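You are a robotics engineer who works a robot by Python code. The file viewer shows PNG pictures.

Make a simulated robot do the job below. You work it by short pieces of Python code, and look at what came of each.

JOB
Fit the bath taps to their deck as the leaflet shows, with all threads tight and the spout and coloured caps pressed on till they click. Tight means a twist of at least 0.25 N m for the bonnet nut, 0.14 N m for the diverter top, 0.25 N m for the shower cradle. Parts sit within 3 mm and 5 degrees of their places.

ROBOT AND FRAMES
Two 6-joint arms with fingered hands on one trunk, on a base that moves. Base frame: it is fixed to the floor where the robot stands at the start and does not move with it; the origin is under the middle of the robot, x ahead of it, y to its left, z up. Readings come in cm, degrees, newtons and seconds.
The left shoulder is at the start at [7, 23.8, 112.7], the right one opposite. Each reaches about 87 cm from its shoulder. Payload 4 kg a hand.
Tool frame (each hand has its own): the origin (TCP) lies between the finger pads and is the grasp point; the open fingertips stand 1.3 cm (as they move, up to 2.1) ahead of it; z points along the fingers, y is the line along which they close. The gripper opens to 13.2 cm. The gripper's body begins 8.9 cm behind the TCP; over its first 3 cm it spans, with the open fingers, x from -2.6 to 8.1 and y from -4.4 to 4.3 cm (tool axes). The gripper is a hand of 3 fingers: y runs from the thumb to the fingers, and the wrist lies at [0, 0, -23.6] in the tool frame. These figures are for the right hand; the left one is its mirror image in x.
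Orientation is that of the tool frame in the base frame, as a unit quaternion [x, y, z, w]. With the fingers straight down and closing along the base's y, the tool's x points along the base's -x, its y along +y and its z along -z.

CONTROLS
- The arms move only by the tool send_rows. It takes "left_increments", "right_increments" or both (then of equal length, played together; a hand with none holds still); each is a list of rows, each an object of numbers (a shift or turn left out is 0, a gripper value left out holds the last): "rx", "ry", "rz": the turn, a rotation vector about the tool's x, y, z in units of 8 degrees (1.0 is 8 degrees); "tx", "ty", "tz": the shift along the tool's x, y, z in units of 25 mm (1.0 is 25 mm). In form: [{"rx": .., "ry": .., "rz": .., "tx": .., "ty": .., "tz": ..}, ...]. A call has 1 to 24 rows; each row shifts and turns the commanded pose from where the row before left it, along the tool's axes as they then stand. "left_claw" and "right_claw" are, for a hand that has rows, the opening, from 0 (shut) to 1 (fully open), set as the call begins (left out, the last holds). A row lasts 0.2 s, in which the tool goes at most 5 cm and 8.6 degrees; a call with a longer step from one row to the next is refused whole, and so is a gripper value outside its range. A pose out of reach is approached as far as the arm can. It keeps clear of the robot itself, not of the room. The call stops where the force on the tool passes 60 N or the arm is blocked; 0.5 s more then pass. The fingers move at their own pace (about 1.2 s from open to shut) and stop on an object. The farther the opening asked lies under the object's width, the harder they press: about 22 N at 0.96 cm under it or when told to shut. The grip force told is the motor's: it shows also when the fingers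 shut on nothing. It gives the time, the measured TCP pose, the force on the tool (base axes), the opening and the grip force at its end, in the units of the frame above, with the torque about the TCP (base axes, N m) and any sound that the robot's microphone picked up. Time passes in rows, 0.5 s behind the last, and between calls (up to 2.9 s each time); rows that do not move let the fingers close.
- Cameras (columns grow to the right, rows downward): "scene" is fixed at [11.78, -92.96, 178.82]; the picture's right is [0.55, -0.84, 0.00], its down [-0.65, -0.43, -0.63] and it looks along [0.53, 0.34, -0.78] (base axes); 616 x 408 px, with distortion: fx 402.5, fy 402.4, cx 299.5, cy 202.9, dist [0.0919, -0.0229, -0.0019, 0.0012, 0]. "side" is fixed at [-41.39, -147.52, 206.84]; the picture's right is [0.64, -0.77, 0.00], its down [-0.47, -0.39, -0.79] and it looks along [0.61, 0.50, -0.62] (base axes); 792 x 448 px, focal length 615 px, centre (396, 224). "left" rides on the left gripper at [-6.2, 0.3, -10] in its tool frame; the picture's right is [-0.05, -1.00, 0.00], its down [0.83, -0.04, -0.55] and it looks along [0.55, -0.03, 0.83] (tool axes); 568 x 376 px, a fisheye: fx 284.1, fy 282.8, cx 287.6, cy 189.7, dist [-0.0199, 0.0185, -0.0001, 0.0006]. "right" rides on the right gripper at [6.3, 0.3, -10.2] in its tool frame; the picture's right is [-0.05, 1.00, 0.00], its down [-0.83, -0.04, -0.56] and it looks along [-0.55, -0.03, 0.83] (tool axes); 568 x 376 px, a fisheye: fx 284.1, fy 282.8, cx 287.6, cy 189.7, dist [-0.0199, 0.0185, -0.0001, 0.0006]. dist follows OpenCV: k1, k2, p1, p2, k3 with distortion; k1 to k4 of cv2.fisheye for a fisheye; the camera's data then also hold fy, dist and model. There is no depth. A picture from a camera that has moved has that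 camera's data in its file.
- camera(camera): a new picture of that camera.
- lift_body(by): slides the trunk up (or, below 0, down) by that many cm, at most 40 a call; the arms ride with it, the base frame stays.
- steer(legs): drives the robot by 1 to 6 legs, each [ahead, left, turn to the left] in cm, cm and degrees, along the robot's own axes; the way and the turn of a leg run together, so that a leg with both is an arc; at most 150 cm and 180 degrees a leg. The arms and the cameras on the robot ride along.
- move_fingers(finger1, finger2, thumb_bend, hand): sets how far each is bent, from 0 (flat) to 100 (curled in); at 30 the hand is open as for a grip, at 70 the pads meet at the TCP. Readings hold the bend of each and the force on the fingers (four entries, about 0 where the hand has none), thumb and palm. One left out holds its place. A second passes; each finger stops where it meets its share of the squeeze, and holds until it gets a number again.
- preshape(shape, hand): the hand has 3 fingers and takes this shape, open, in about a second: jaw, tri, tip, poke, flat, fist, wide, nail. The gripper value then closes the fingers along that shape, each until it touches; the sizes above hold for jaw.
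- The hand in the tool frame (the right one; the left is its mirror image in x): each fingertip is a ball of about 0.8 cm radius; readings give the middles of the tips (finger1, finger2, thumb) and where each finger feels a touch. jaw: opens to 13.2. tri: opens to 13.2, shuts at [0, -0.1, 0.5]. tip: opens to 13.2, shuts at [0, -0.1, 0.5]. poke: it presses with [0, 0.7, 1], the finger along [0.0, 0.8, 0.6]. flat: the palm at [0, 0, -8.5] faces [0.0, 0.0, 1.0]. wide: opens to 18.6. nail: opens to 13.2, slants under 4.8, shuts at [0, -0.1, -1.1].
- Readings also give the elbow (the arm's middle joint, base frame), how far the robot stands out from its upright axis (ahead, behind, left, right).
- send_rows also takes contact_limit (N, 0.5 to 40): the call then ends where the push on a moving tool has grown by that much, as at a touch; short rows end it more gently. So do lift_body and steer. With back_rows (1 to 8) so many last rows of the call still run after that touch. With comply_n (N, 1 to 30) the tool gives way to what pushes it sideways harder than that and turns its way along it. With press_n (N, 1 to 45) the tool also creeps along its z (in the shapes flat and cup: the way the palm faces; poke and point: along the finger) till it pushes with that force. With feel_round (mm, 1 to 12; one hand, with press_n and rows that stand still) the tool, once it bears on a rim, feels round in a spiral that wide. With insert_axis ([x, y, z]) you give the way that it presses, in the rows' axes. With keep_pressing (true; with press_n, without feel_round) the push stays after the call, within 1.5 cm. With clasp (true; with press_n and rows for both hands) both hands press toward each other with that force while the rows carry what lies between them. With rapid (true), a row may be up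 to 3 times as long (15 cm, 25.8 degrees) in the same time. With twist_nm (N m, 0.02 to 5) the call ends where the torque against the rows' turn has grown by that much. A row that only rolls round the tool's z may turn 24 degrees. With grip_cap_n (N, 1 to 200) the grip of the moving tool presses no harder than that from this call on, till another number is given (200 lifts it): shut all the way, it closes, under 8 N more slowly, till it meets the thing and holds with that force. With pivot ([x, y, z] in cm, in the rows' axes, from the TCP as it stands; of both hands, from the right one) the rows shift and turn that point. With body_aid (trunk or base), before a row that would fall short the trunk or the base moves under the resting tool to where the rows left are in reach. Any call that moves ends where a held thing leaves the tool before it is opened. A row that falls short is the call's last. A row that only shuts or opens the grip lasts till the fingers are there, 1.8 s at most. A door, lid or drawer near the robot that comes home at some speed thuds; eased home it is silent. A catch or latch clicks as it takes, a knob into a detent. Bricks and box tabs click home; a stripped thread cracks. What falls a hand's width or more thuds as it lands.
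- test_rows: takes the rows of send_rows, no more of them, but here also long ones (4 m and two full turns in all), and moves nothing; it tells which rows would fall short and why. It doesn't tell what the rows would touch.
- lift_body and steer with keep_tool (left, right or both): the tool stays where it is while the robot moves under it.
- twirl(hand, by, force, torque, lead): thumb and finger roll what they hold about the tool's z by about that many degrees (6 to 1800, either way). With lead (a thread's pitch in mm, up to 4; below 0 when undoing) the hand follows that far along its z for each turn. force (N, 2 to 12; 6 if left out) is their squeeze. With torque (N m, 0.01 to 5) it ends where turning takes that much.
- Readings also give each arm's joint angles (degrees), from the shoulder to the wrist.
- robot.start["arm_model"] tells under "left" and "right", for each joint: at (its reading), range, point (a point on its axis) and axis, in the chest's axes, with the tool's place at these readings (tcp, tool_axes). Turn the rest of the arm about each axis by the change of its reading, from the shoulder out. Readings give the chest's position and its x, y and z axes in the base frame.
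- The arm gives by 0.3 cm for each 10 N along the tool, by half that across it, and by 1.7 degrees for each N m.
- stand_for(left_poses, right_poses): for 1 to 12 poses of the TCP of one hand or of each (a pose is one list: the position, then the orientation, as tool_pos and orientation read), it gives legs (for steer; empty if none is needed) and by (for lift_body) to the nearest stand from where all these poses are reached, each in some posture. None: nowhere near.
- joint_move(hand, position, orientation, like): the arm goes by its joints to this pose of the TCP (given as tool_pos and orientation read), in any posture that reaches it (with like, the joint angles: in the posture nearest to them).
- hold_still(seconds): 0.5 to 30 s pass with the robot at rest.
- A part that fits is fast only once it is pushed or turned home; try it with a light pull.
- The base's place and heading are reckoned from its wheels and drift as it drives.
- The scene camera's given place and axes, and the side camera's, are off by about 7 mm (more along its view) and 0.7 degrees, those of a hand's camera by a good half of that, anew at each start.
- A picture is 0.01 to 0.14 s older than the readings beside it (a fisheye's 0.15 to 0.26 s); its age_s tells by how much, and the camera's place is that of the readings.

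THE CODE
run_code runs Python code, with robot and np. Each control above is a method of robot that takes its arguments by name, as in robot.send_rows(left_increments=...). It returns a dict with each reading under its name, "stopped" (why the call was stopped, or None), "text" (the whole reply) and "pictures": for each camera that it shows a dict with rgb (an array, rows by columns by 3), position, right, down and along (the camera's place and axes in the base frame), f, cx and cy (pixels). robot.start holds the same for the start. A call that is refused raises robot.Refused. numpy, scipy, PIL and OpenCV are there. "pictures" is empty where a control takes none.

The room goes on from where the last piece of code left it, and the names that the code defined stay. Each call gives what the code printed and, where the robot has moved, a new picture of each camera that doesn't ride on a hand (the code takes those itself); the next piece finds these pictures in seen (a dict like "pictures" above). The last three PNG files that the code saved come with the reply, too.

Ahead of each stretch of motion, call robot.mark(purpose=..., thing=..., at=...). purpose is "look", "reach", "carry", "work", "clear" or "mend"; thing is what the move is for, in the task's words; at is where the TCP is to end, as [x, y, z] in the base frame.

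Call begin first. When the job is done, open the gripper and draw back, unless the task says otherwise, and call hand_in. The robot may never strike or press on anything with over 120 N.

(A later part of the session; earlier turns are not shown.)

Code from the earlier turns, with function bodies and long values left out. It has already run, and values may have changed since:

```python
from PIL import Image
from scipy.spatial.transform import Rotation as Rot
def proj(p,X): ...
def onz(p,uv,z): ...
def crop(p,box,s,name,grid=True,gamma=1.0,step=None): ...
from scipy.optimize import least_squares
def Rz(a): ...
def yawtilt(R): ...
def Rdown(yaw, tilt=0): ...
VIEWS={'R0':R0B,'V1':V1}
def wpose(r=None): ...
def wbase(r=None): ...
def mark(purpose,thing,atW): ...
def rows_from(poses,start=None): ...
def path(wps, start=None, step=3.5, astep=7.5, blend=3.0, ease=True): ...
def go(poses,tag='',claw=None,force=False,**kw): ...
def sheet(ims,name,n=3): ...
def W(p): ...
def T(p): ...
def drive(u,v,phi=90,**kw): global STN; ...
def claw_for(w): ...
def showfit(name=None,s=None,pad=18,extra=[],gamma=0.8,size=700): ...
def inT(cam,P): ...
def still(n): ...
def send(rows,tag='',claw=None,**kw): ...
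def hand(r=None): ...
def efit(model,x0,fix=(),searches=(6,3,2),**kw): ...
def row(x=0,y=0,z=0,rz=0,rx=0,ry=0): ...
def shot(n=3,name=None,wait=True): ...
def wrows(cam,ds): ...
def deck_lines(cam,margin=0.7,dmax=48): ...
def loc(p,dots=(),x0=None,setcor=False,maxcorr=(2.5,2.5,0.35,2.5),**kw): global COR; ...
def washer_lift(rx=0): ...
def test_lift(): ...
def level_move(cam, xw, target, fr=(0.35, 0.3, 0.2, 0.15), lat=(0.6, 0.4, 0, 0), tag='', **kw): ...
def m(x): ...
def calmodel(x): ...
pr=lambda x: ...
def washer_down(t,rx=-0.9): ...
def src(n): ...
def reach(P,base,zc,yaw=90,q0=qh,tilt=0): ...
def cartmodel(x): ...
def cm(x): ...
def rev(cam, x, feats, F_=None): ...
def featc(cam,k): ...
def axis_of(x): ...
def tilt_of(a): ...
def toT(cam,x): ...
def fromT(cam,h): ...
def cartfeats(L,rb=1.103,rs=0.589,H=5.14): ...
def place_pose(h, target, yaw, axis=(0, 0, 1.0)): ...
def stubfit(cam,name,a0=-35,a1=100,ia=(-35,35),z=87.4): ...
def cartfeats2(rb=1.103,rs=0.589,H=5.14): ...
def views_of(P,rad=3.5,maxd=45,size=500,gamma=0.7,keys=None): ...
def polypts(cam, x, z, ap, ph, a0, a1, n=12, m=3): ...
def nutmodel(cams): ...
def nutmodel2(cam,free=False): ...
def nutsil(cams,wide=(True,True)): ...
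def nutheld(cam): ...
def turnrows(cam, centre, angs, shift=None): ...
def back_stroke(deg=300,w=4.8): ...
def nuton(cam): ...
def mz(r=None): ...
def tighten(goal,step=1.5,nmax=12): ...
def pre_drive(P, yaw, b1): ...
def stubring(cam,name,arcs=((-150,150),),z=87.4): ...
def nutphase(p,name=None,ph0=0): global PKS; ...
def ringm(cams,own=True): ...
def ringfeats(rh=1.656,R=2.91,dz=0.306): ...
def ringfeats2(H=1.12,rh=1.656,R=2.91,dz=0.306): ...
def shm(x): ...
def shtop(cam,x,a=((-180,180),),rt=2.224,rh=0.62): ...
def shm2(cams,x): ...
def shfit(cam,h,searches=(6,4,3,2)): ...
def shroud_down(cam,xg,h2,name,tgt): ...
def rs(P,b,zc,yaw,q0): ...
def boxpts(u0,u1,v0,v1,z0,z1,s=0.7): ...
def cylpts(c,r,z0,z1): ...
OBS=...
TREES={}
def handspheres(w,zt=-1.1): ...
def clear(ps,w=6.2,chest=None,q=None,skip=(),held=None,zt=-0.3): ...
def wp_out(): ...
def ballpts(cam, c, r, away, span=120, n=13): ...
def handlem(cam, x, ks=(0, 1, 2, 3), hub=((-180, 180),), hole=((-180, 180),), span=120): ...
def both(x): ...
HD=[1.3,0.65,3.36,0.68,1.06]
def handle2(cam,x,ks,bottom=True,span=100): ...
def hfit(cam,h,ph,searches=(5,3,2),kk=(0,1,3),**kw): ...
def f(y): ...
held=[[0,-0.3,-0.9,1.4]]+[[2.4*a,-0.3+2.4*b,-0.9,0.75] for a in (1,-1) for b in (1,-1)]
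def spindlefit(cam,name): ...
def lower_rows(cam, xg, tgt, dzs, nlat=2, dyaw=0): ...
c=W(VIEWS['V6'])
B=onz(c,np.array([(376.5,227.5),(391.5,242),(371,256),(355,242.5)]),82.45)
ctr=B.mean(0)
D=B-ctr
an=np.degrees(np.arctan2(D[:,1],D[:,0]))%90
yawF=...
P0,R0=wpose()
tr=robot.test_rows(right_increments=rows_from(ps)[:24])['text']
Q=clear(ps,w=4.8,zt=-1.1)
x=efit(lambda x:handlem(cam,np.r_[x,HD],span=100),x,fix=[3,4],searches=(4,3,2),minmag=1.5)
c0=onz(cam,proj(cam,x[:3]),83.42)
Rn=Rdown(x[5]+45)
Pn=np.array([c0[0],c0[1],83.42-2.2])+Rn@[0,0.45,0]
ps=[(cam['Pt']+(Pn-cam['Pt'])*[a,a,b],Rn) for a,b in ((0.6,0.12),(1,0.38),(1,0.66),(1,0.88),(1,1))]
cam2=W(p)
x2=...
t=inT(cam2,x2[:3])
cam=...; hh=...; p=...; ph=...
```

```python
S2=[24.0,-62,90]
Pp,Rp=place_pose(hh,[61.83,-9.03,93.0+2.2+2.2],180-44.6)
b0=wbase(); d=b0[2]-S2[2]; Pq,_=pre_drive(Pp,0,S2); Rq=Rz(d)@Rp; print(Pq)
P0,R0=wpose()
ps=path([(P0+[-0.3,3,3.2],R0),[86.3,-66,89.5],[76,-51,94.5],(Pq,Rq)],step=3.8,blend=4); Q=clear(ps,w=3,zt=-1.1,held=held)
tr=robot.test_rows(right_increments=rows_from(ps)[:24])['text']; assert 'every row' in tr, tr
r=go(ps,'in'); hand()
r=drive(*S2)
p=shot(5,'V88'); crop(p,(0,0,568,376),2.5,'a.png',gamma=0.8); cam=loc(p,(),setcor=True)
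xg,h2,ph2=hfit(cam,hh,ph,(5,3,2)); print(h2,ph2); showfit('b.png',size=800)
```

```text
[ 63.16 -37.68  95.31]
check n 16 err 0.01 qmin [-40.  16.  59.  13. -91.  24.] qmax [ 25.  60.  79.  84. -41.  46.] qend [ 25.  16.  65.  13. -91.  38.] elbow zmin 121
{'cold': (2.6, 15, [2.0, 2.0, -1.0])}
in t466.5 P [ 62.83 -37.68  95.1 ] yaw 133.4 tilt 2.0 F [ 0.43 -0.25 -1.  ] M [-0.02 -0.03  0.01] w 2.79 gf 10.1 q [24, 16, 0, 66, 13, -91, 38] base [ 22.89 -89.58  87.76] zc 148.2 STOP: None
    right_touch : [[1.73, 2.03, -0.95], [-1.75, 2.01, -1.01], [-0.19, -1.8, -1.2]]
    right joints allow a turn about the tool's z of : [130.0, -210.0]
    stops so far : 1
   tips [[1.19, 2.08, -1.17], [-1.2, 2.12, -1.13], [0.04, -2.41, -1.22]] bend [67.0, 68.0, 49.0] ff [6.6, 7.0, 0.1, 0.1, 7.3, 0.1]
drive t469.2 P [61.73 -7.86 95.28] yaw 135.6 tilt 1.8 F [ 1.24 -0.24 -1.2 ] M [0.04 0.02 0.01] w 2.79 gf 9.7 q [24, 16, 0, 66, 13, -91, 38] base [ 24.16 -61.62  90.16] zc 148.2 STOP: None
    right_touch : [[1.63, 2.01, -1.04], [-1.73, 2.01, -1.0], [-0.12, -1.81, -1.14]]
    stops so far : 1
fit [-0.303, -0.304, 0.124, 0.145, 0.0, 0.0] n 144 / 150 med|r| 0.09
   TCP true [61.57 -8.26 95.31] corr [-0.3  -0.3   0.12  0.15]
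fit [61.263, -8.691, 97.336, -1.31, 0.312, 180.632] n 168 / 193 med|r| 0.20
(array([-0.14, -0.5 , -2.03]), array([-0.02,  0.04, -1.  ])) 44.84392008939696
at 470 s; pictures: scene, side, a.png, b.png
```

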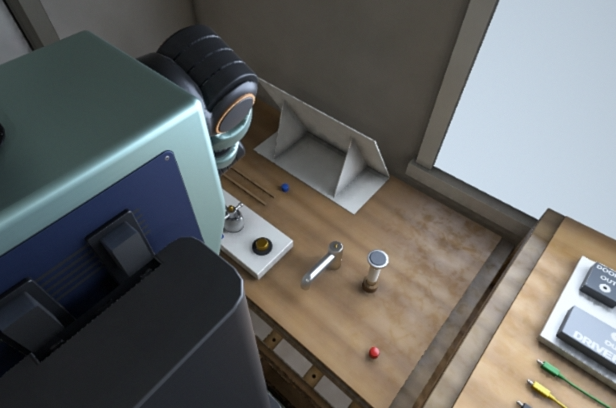

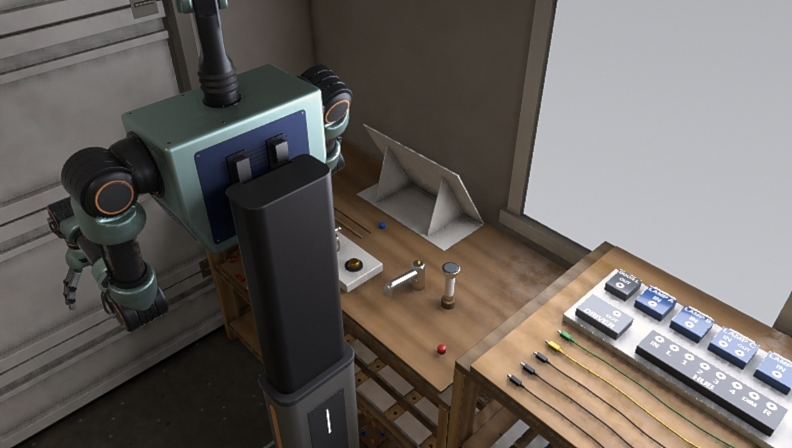

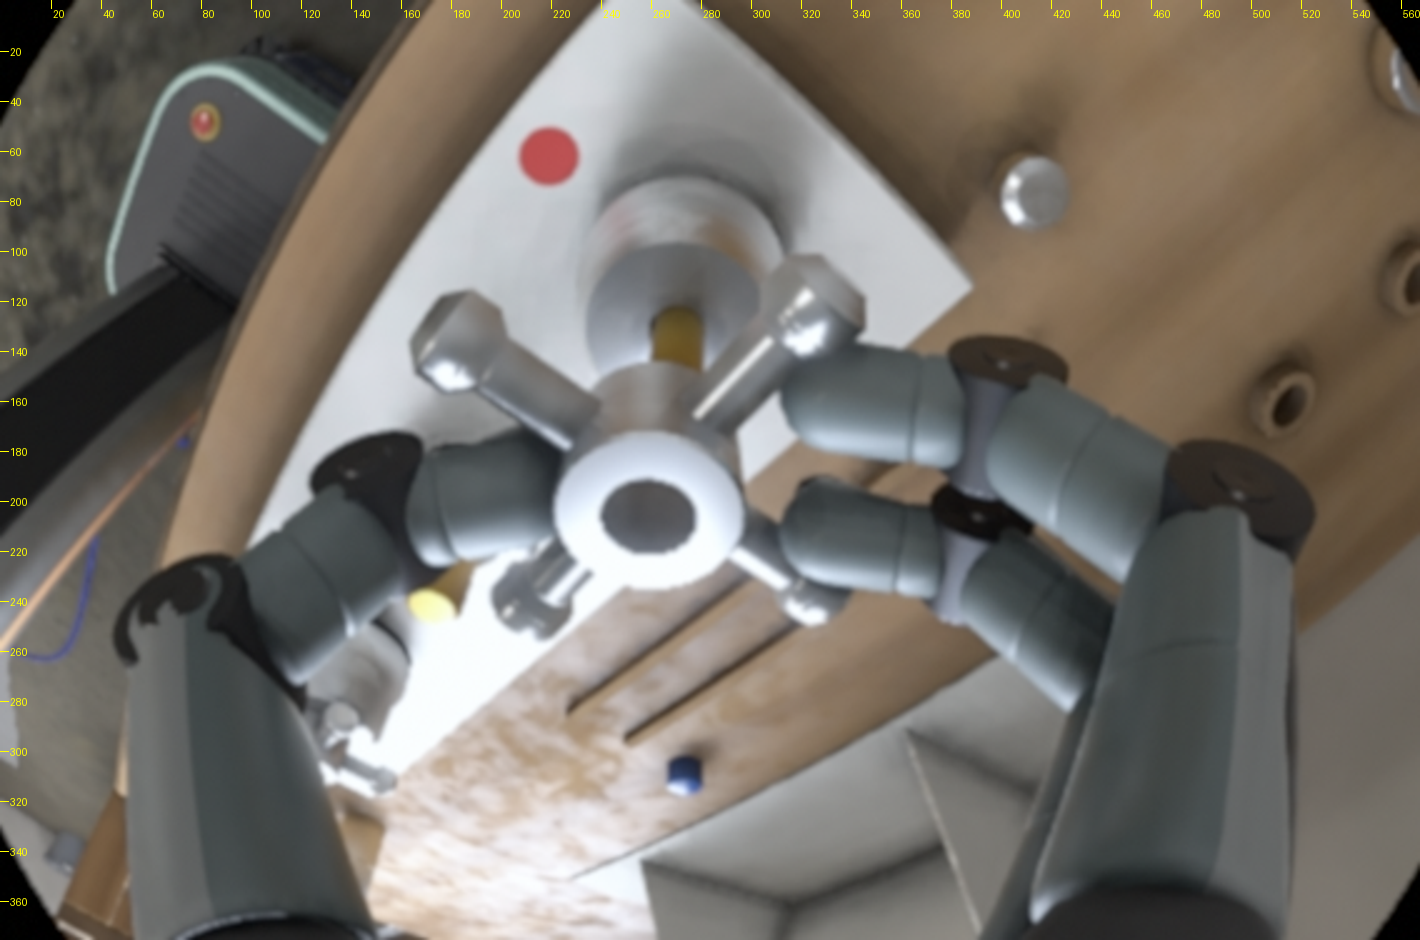

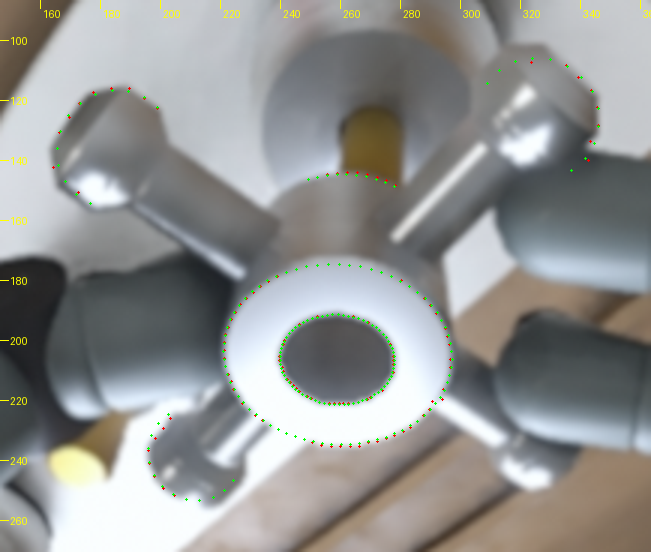

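```python
ct=T(VIEWS['V88']); K=np.array([(182.5,136),(326,121),(213,239),(258.7,206),(221,203),(297,205),(260,144)])
def f(y):
    R=Rot.from_rotvec(np.radians(y[3:6])).as_matrix()
    P=[[3.36*np.cos(np.radians(a)),3.36*np.sin(np.radians(a)),1.06] for a in (-45,45,225)]+[[0,0,0],[0,-1.3,0],[0,1.3,0],[1.3,0,2.18]]
    r_=proj(ct,np.array(P)@R.T+y[:3])-K; r_[4:6,1]*=0.1; r_[6,0]*=0.1; return r_.ravel()
s=least_squares(f,[0,-0.3,-1.9,0,0,0]); print(s.x.round(2),np.abs(s.fun).max())
hm=(s.x[:3],Rot.from_rotvec(np.radians(s.x[3:6])).apply([0,0,-1.])); phm=45-s.x[5]; print(hm,phm)
h3=((hm[0]+h2[0])/2,(hm[1]+h2[1])/2); ph3=(phm+ph2)/2
sp=spindlefit(cam,'hot'); xg=fromT(cam,h3)
r=send(lower_rows(cam,xg,sp,[0.3,0.5,0.45,0.2],nlat=3,dyaw=180-(yawtilt(cam['Rt'])[0]+ph3)),'align')
p=shot(4,'V89'); cam=loc(p,()); _,h4,ph4=hfit(cam,h2,ph2,(3,2)); h5=(h3[0]+h4[0]-h2[0],h3[1]+h4[1]-h2[1]); xg=fromT(cam,h5); sp=spindlefit(cam,'hot')
e=xg[:3]-axis_of(xg)*2.2-sp[:3]; print('hub foot - spindle',e,xg[3:],yawtilt(cam['Rt'])[0]+ph3+ph4-ph2)
if np.linalg.norm(e[:2])<0.4:
    r=send(lower_rows(cam,xg,sp,[0.15,0.2,0.25,0.25,0.25,0.3,0.35,0.45,0.5,0.5,0.45,0.35,0.3,0.25,0.2]),'down',contact_limit=3.5); hand()
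    p=shot(4,'V90',wait=False); crop(p,(150,60,400,320),4,'a.png',gamma=0.8)
```

```text
[ 0.04 -0.47 -2.21  0.79 -0.11 -1.85] 0.8433379136010899
(array([ 0.04, -0.47, -2.21]), array([ 0.  ,  0.01, -1.  ])) 46.84508488623738
fit [61.841, -9.152, 89.36, 0.0, 0.0] n 70 / 74 med|r| 0.23
align t471.0 P [62.12 -8.72 93.68] yaw 134.3 tilt 1.7 F [ 0.15  0.42 -0.8 ] M [ 0.06 -0.02  0.  ] w 2.79 gf 10.3 q [22, 17, 0, 66, 14, -88, 39] base [ 23.99 -62.03  90.3 ] zc 148.1 STOP: None
    right_touch : [[1.66, 2.03, -0.98], [-1.74, 2.0, -0.98], [-0.13, -1.8, -1.11]]
    right joints allow a turn about the tool's z of : [130.0, -210.0]
    stops so far : 1
fit [-0.01, 0.136, 0.048, -0.102, 0.0, 0.0] n 144 / 150 med|r| 0.10
   TCP true [62.12 -8.6  93.81] corr [-0.01  0.14  0.05 -0.1 ]
fit [61.82, -9.071, 95.812, 0.036, 0.704, 179.248] n 169 / 193 med|r| 0.17
fit [61.85, -9.147, 89.36, 0.0, 0.0] n 73 / 74 med|r| 0.30
hub foot - spindle [-0.08  0.15  4.35] [ 0.07 -0.12] 180.24830268458118
down t475.1 P [62.26 -8.86 89.43] yaw 134.5 tilt 1.5 F [-0.78 -0.2   0.  ] M [-0.01  0.02  0.  ] w 2.68 gf 10.0 q [24, 16, 0, 56, 13, -80, 37] base [ 23.99 -62.03  90.3 ] zc 148.1 STOP: stopped in row 15 (right hand): the force on the tool changed by as much as was asked; the commanded pose now lies on the row's line, as far along as the tool got
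    right_touch : [[1.68, 1.84, -1.09], [-1.51, 1.89, -0.96], [-0.14, -1.74, -1.15]]
    right joints allow a turn about the tool's z of : [130.0, -210.0]
    stops so far : 1
    stopped in row 15 (right hand) : the force on the tool changed by as much as was asked; the commanded pose now lies on the row's line, as far along as the tool got
   tips [[1.19, 2.08, -1.17], [-1.2, 2.12, -1.13], [0.04, -2.41, -1.22]] bend [68.0, 68.0, 50.0] ff [7.7, 8.2, 0.0, 0.1, 10.2, 0.0]
at 475 s; pictures: scene, side, a.png
```

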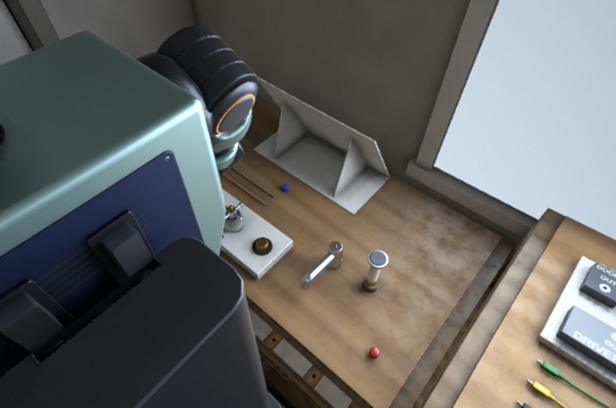

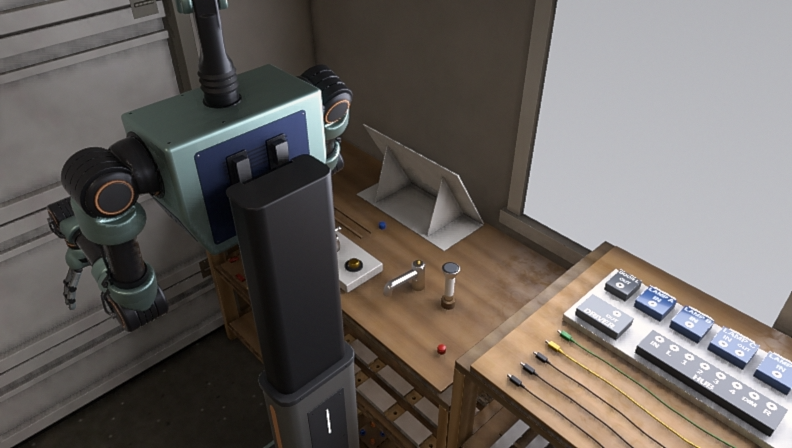

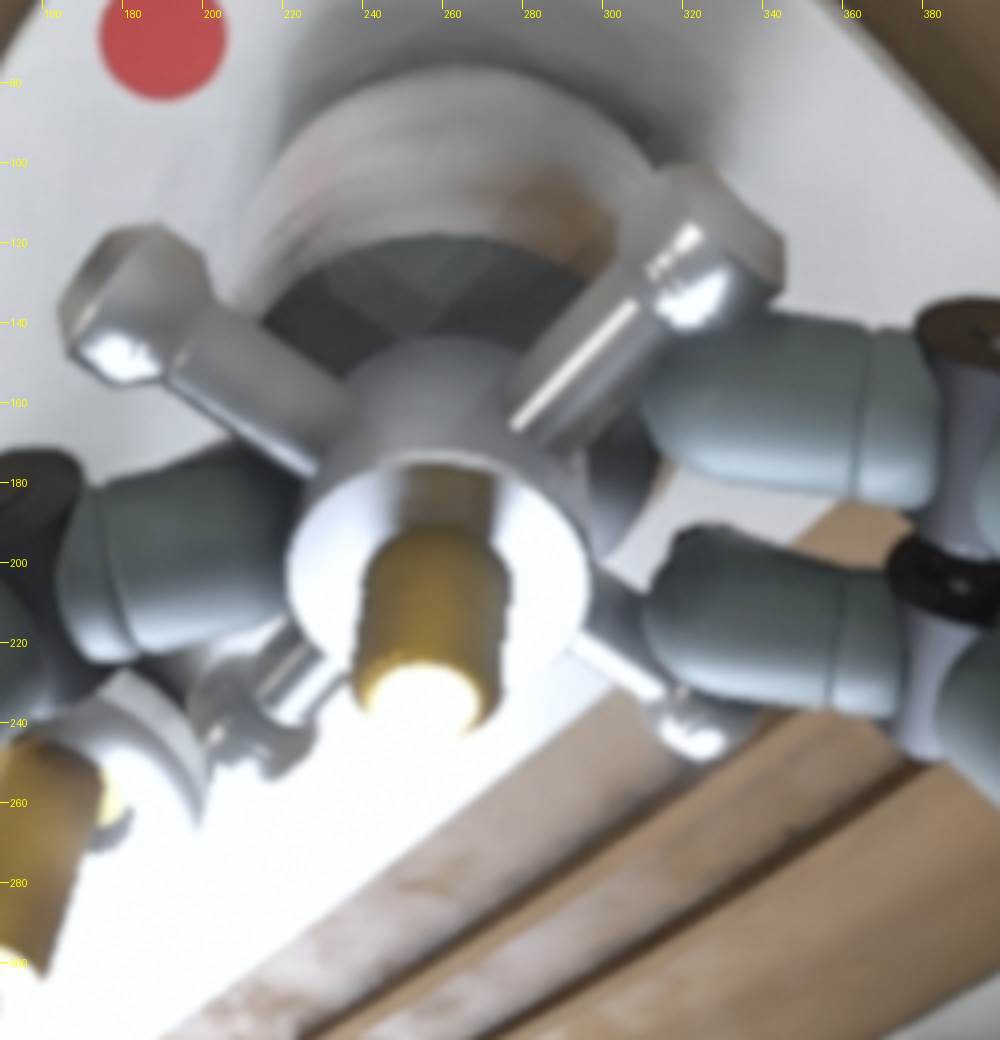

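```python
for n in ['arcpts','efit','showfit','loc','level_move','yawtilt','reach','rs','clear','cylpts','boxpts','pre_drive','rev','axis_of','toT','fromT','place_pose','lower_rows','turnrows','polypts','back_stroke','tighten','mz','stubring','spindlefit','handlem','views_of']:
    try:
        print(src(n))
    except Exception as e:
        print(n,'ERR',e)
print({k:(np.round(np.min(v,0),1),np.round(np.max(v,0),1)) for k,v in OBS.items()})
```

```text
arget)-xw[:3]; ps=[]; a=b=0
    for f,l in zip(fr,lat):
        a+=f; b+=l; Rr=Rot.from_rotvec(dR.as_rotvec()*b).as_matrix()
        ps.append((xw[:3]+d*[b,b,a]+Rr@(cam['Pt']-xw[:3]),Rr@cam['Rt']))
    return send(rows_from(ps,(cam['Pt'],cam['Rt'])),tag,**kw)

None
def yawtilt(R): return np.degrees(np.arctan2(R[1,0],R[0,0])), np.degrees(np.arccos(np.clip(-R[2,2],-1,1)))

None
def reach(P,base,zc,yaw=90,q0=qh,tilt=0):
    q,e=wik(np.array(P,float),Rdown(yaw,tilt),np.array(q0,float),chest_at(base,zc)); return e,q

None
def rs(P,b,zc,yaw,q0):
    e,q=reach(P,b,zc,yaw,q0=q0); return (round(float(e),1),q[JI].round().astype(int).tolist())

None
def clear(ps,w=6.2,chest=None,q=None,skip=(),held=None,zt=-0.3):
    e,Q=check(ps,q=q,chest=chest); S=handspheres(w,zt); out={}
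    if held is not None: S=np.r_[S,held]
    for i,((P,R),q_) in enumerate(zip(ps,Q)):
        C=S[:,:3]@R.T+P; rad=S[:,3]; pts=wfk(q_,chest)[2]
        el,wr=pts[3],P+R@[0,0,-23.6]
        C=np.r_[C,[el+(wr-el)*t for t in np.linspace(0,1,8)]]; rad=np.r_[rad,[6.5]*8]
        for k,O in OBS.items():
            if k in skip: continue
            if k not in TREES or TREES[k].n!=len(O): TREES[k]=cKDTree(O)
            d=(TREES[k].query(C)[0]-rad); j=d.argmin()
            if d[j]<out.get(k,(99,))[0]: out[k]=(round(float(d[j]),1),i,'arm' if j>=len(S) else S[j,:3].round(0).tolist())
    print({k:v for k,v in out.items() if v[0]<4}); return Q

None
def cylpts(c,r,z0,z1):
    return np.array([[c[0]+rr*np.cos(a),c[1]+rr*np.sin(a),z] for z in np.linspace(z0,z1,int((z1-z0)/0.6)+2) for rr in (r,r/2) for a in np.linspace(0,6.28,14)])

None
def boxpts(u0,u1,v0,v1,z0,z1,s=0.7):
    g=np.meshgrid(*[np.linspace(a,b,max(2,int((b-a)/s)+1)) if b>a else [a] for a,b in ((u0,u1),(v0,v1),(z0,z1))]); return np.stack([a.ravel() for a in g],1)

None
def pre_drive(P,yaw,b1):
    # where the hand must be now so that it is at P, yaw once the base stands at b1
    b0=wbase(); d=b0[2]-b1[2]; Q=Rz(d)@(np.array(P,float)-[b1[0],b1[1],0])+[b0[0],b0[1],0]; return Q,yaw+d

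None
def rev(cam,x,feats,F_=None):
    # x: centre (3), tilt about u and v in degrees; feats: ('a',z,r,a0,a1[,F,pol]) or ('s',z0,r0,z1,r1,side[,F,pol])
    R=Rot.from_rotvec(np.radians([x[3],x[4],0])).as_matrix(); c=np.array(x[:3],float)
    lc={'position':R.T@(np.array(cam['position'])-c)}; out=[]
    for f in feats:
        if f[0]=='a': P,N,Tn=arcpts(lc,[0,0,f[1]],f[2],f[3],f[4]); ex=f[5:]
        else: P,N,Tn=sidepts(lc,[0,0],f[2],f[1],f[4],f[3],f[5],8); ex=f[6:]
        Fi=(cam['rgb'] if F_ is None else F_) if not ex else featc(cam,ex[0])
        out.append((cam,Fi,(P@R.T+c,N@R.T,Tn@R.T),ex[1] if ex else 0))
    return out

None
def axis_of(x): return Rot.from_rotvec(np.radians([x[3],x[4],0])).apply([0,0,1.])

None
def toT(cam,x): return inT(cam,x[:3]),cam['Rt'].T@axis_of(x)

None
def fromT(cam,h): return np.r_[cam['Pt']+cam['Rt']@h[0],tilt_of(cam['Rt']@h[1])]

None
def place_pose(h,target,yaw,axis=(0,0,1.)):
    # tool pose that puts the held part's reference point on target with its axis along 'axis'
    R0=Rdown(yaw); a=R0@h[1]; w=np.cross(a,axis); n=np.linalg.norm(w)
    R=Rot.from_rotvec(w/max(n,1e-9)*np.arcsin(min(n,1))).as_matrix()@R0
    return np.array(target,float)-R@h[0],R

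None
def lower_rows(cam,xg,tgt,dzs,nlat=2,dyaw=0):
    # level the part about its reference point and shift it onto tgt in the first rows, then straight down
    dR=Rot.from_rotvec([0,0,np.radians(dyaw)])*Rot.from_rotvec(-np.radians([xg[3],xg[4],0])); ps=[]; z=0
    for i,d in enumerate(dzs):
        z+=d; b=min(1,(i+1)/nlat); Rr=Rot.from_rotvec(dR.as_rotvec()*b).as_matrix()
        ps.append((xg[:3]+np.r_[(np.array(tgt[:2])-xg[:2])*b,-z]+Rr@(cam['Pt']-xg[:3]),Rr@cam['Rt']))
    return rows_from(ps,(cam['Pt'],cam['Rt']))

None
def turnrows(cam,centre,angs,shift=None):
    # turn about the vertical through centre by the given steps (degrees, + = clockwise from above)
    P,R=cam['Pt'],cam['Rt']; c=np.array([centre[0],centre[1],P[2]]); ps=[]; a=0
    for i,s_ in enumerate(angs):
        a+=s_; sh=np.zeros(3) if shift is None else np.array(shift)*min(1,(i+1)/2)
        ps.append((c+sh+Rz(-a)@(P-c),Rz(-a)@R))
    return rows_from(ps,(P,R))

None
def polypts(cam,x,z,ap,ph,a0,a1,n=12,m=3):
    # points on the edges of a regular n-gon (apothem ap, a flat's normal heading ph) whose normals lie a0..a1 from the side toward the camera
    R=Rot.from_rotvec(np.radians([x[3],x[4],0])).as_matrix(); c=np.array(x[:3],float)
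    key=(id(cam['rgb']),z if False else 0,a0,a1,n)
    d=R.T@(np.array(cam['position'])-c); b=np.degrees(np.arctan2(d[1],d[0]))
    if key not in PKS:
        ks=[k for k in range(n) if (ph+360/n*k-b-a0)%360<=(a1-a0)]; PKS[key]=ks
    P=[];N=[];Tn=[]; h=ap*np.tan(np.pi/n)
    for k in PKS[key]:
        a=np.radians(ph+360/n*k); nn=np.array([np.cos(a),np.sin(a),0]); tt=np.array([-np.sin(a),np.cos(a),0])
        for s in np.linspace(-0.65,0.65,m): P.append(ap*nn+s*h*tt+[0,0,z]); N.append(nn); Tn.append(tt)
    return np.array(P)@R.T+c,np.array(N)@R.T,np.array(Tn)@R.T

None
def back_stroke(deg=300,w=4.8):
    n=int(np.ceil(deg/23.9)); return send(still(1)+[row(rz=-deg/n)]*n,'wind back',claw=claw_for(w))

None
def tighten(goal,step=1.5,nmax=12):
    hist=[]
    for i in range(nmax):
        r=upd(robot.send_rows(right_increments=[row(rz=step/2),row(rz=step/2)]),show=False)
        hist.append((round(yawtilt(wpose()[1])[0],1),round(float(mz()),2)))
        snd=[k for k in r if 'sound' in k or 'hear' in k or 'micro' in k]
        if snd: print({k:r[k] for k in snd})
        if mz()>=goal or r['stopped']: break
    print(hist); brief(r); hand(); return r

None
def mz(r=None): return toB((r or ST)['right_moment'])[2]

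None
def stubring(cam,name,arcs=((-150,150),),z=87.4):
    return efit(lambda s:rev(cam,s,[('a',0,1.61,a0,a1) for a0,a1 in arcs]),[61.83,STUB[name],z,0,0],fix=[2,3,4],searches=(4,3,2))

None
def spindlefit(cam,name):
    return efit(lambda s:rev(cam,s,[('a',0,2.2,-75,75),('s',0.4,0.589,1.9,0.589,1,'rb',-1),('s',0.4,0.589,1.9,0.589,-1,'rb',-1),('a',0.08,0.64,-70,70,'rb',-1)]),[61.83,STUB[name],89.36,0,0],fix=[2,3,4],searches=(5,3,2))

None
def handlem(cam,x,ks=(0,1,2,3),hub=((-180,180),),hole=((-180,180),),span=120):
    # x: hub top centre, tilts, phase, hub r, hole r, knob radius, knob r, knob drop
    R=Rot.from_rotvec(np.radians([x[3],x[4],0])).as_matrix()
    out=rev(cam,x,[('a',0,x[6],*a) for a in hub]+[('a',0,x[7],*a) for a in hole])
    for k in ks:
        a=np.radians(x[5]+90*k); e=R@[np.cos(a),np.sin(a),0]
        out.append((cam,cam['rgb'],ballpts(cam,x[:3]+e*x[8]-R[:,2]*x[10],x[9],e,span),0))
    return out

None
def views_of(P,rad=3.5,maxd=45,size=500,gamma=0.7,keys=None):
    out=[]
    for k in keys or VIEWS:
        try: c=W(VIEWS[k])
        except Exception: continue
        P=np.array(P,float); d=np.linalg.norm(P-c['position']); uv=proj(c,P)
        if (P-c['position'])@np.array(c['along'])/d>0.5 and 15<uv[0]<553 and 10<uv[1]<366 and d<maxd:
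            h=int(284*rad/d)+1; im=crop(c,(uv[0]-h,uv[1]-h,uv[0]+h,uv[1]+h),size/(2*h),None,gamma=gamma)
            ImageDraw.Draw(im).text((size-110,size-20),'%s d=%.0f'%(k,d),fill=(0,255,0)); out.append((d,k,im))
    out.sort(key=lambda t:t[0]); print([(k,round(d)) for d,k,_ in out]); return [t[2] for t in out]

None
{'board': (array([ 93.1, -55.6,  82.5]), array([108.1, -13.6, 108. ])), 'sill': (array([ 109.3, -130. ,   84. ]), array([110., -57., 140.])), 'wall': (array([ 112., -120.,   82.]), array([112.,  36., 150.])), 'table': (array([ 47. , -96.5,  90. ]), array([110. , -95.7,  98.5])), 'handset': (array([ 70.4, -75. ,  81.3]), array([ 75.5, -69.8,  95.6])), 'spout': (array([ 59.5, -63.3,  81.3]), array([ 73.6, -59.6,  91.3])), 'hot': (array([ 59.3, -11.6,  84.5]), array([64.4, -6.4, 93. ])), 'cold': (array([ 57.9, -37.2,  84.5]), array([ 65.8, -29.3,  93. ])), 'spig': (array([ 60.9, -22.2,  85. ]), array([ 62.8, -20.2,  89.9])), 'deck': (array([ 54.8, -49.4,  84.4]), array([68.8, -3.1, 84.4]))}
at 475 s; pictures: none, as the robot has not moved
```

```python
p=shot(1,wait=False); cam=W(p)
P0=cam['Pt']; print(P0)
mark('clear','cross handle',P0+[0,0,4.2])
r=send(wrows(cam,[[0,0,0],[0,0,.1],[0,0,.3],[0,0,.8],[0,0,1.0],[0,0,1.0],[0,0,1.0]]),'release',claw=claw_for(4.7)); hand()
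p=shot(5,'V_hothandle'); 
try:
    cam=loc(p,())
except Exception as e:
    print(e); cam=W(p)
x=efit(lambda x:handlem(cam,np.r_[x,HD],hub=((-130,130),),hole=((-80,80),),span=100),[61.85,-9.1,91.6,0,0,180],searches=(5,3,2),minmag=1.5)
showfit('a.png'); crop(p,(0,0,568,376),2,'b.png',gamma=0.8)
```

```text
[62.27 -8.95 89.4 ]
release t477.8 P [62.19 -9.06 93.63] yaw 134.3 tilt 1.6 F [ 0.46 -0.45  0.2 ] M [-0.05 -0.03  0.  ] w 4.87 gf 0.0 q [22, 17, 0, 66, 14, -88, 39] base [ 23.99 -62.03  90.3 ] zc 148.1 STOP: None
    right joints allow a turn about the tool's z of : [130.0, -210.0]
    stops so far : 1
   tips [[1.28, 3.22, -1.11], [-1.19, 3.2, -1.15], [-0.06, -3.34, -1.18]] bend [59.0, 59.0, 42.0] ff [0.1, 0.2, 0.0, 0.0, 0.0, 0.0]
fit [-0.004, 0.214, 0.08, -0.047, 0.0, 0.0] n 150 / 153 med|r| 0.11
   TCP true [62.23 -8.9  93.65] corr [-0.    0.21  0.08 -0.05]
fit [62.008, -9.221, 91.428, 1.67, -1.043, 181.412] n 125 / 136 med|r| 0.43
at 478 s; pictures: scene, side, a.png, b.png
```

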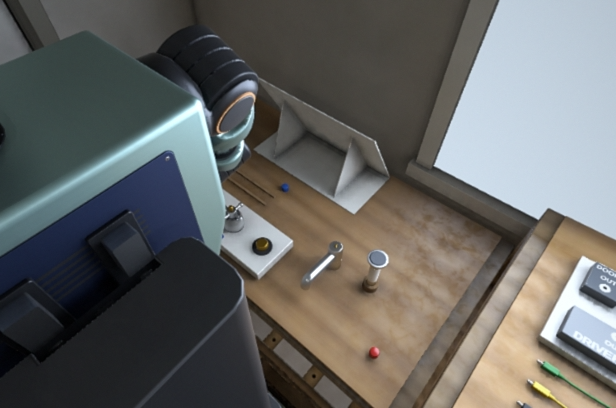

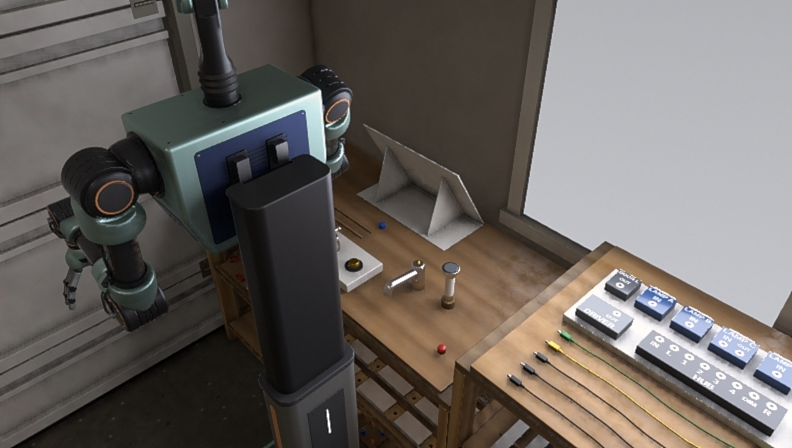

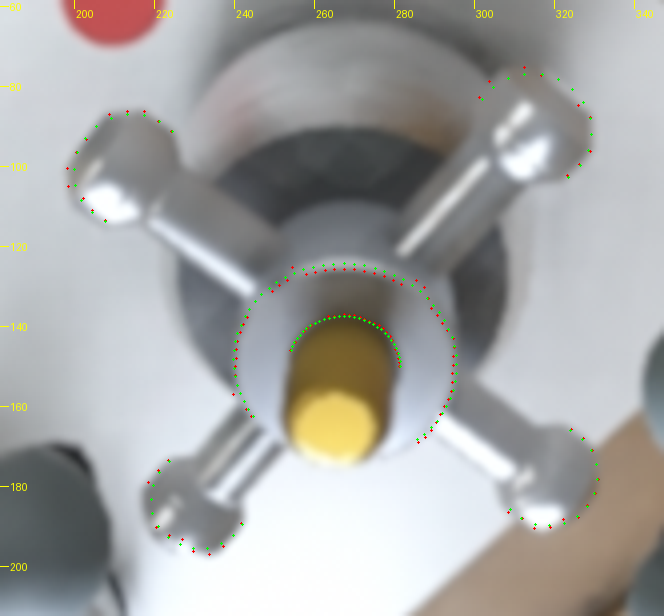

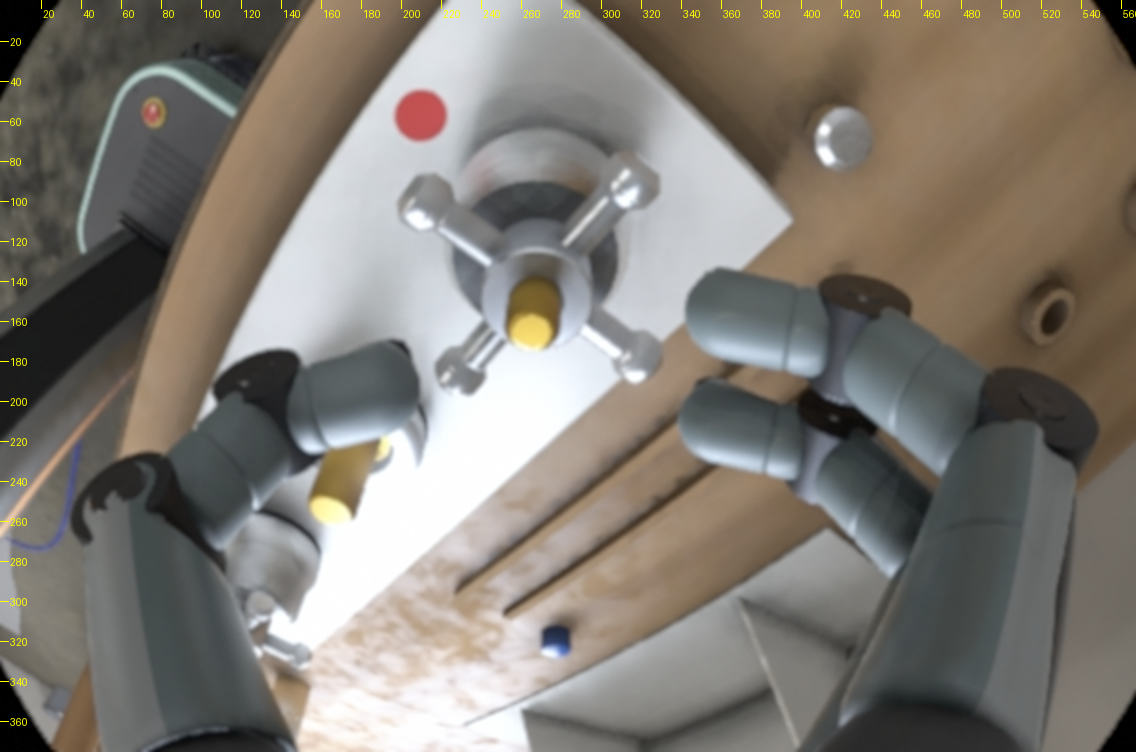

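```python
import glob,os
print(sorted([(int(os.path.getmtime(f))%100000,f) for f in glob.glob('*.png')]))
print(list(VIEWS.keys()))
ims=views_of([91,-34.5,95],rad=22,maxd=70,size=700,gamma=1.0)
sheet(ims[:4],'a.png',2)
```

```text
[(32572, 'left.png'), (32572, 'scene.png'), (32573, 'right.png'), (34153, 'c.png'), (34769, 'w.png'), (38894, 'a.png'), (38894, 'b.png')]
['R0', 'V1', 'V2', 'V3', 'V4', 'V5', 'V6', 'V7', 'V8', 'V9', 'V10', 'V11', 'V14', 'V17', 'V19', 'V20', 'V25', 'V26', 'V27', 'V31', 'V32', 'V33', 'V34', 'V35', 'V36', 'V37', 'V38', 'V39', 'V40', 'V41', 'V42', 'V43', 'V44', 'V45', 'V46', 'V47', 'V48', 'V49', 'V50', 'V51', 'V52', 'V53', 'V54', 'V55', 'V56', 'V57', 'V58', 'V59', 'V60', 'V61', 'V62', 'V63', 'V64', 'V65', 'V66', 'V67', 'V68', 'V69', 'V70', 'V71', 'V72', 'V73', 'V74', 'V75', 'V76', 'V77', 'V78', 'V79', 'V80', 'V81', 'V82', 'V83', 'V84', 'V85', 'V86', 'V87', 'V88', 'V89', 'V90', 'V_hothandle']
[('V4', 29), ('V3', 29), ('V5', 33), ('V2', 37), ('V74', 39), ('V31', 40), ('V40', 43), ('V34', 43), ('V71', 43), ('V35', 43), ('V32', 52), ('V1', 66)]
at 478 s; pictures: a.png
```

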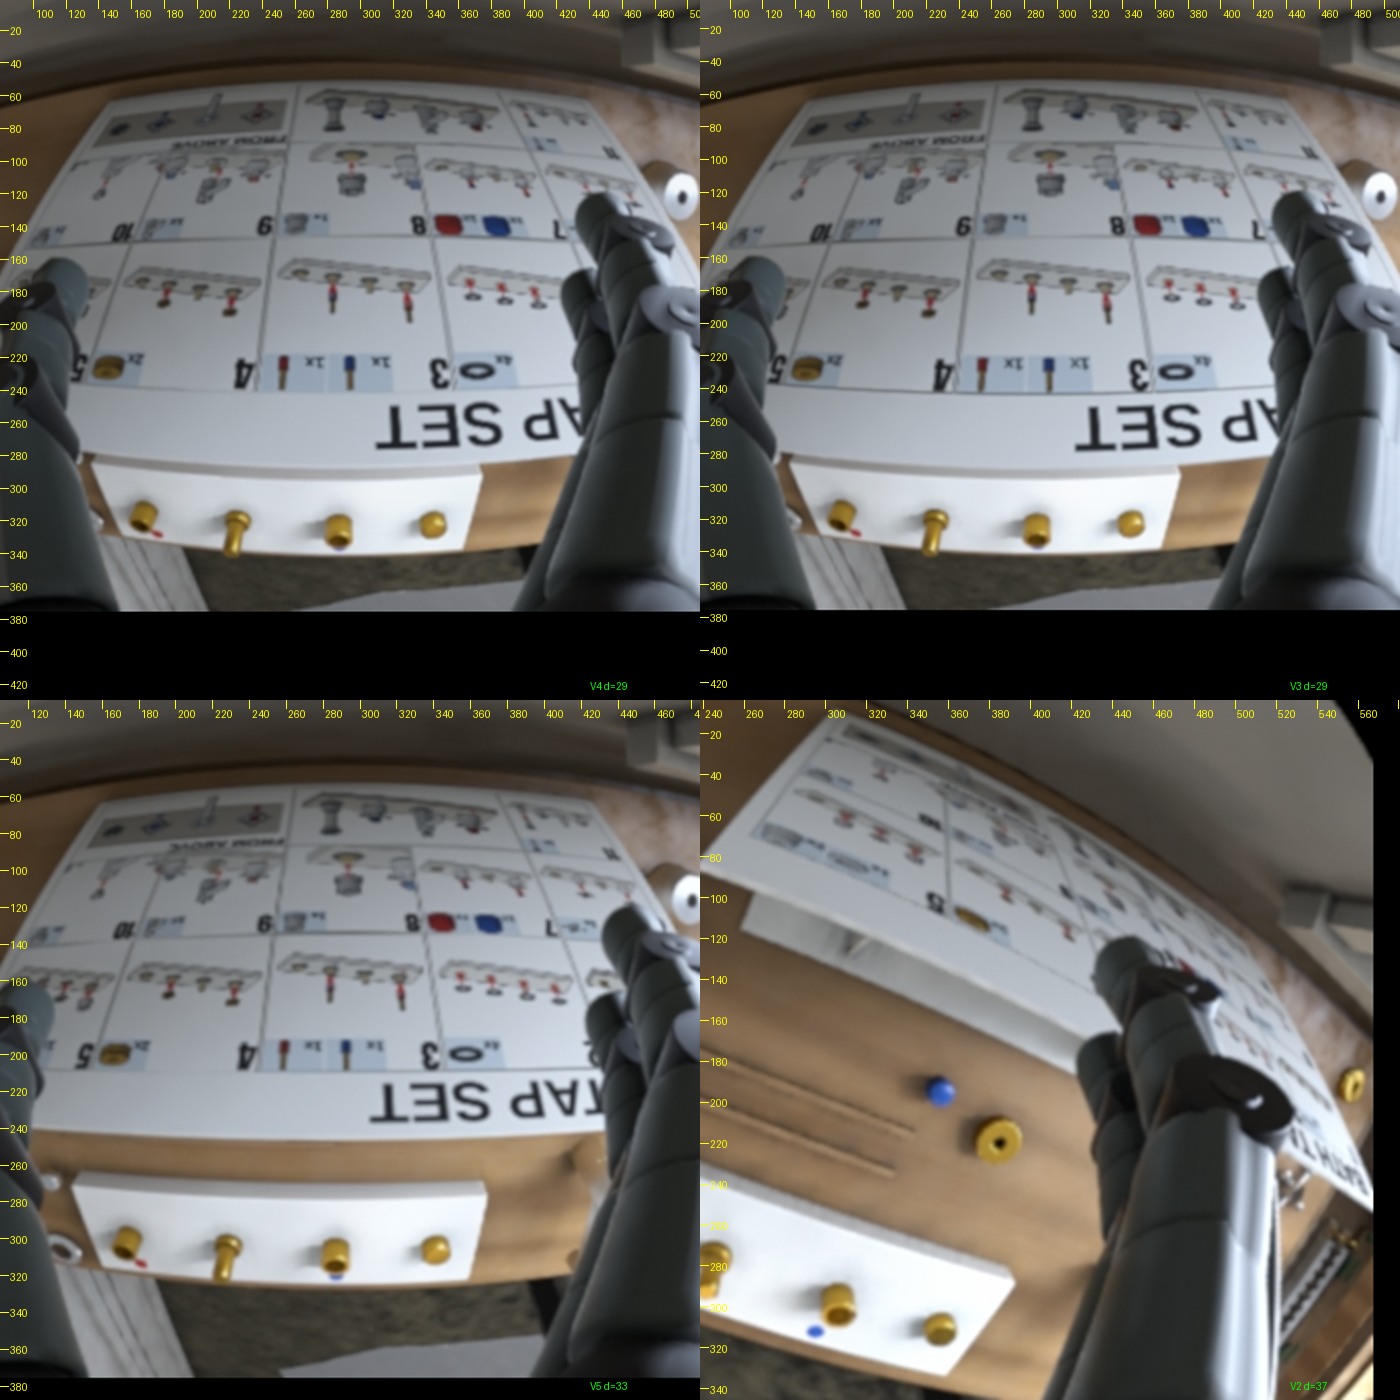

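```python
ims=[]
for k in ['V4','V5']:
    im=crop(VIEWS[k],(100,45,470,155),3.8,None,grid=False,gamma=1.3).rotate(180); ims.append(im)
sheet(ims,'a.png',1)
print(Image.open('c.png').size,Image.open('w.png').size)
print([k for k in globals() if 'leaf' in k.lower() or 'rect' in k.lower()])
```

```text
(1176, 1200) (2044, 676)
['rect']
at 478 s; pictures: a.png
```

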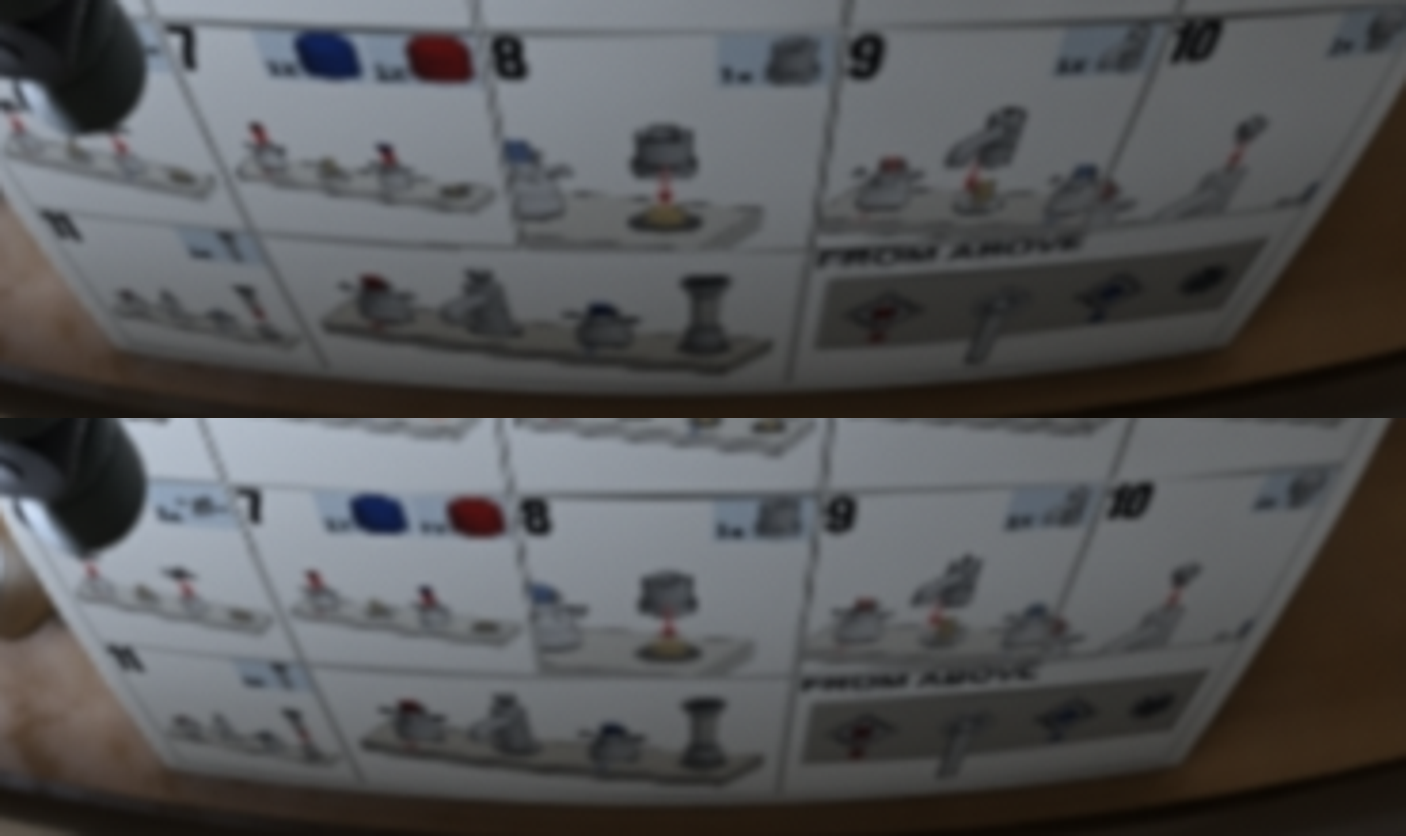

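```python
OBS['hot']=OBS['cold']+[0,24.2,0]; TREES.pop('hot',None)
ims=views_of([83.0,-33.4,82.3],rad=2.5,maxd=40,size=400)
sheet(ims[:6],'a.png',3)
ims=views_of([59.05,-82.9,82.3],rad=2.5,maxd=40,size=400)
sheet(ims[:6],'b.png',3)
for yaw in (90,110,134.5,160):
    ps=path([[62.6,-9.5,96.5],[81.5,-31.5,92],([83,-33.4,84.6],yaw)],step=3.5)
    print(yaw,len(ps)); Q=clear(ps+[(np.array([83,-33.4,81.5]),Rdown(yaw))],w=4.2)
```

```text
[('V49', 15), ('V50', 16), ('V48', 17), ('V54', 26), ('V78', 27), ('V47', 27), ('V46', 27), ('V45', 28), ('V20', 29), ('V66', 30), ('V65', 31), ('V67', 31), ('V77', 32), ('V64', 32), ('V25', 34), ('V61', 39), ('V68', 39), ('V72', 39), ('V42', 40), ('V31', 40)]
[('V19', 13), ('V80', 18), ('V81', 19), ('V79', 21), ('V73', 35)]
90 13
check n 14 err 0.01 qmin [-20.  18.  52.  16. -93.  41.] qmax [ 21.  56.  83.  59. -57.  72.] qend [ -7.  41.  52.  52. -57.  61.] elbow zmin 121
{'board': (3.6, 12, 'arm'), 'hot': (2.2, 0, [0.0, -3.0, -0.0])}
110 13
check n 14 err 0.01 qmin [-20.  18.  52.  16. -93.  40.] qmax [ 21.  56.  84.  59. -57.  57.] qend [ -7.  41.  52.  52. -57.  41.] elbow zmin 121
{'board': (3.6, 12, 'arm'), 'hot': (2.2, 0, [0.0, -3.0, -0.0])}
134.5 13
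check n 14 err 0.01 qmin [-20.  18.  52.  16. -93.  17.] qmax [ 21.  56.  84.  59. -57.  42.] qend [ -7.  41.  52.  52. -57.  17.] elbow zmin 121
{'board': (3.6, 12, 'arm'), 'hot': (2.2, 0, [0.0, -3.0, -0.0])}
160 13
check n 14 err 0.01 qmin [-20.  18.  52.  16. -93.  -9.] qmax [ 21.  56.  84.  59. -57.  38.] qend [ -7.  41.  52.  52. -57.  -9.] elbow zmin 121
{'board': (3.6, 12, 'arm'), 'hot': (2.2, 0, [0.0, -3.0, -0.0])}
at 478 s; pictures: a.png, b.png
```

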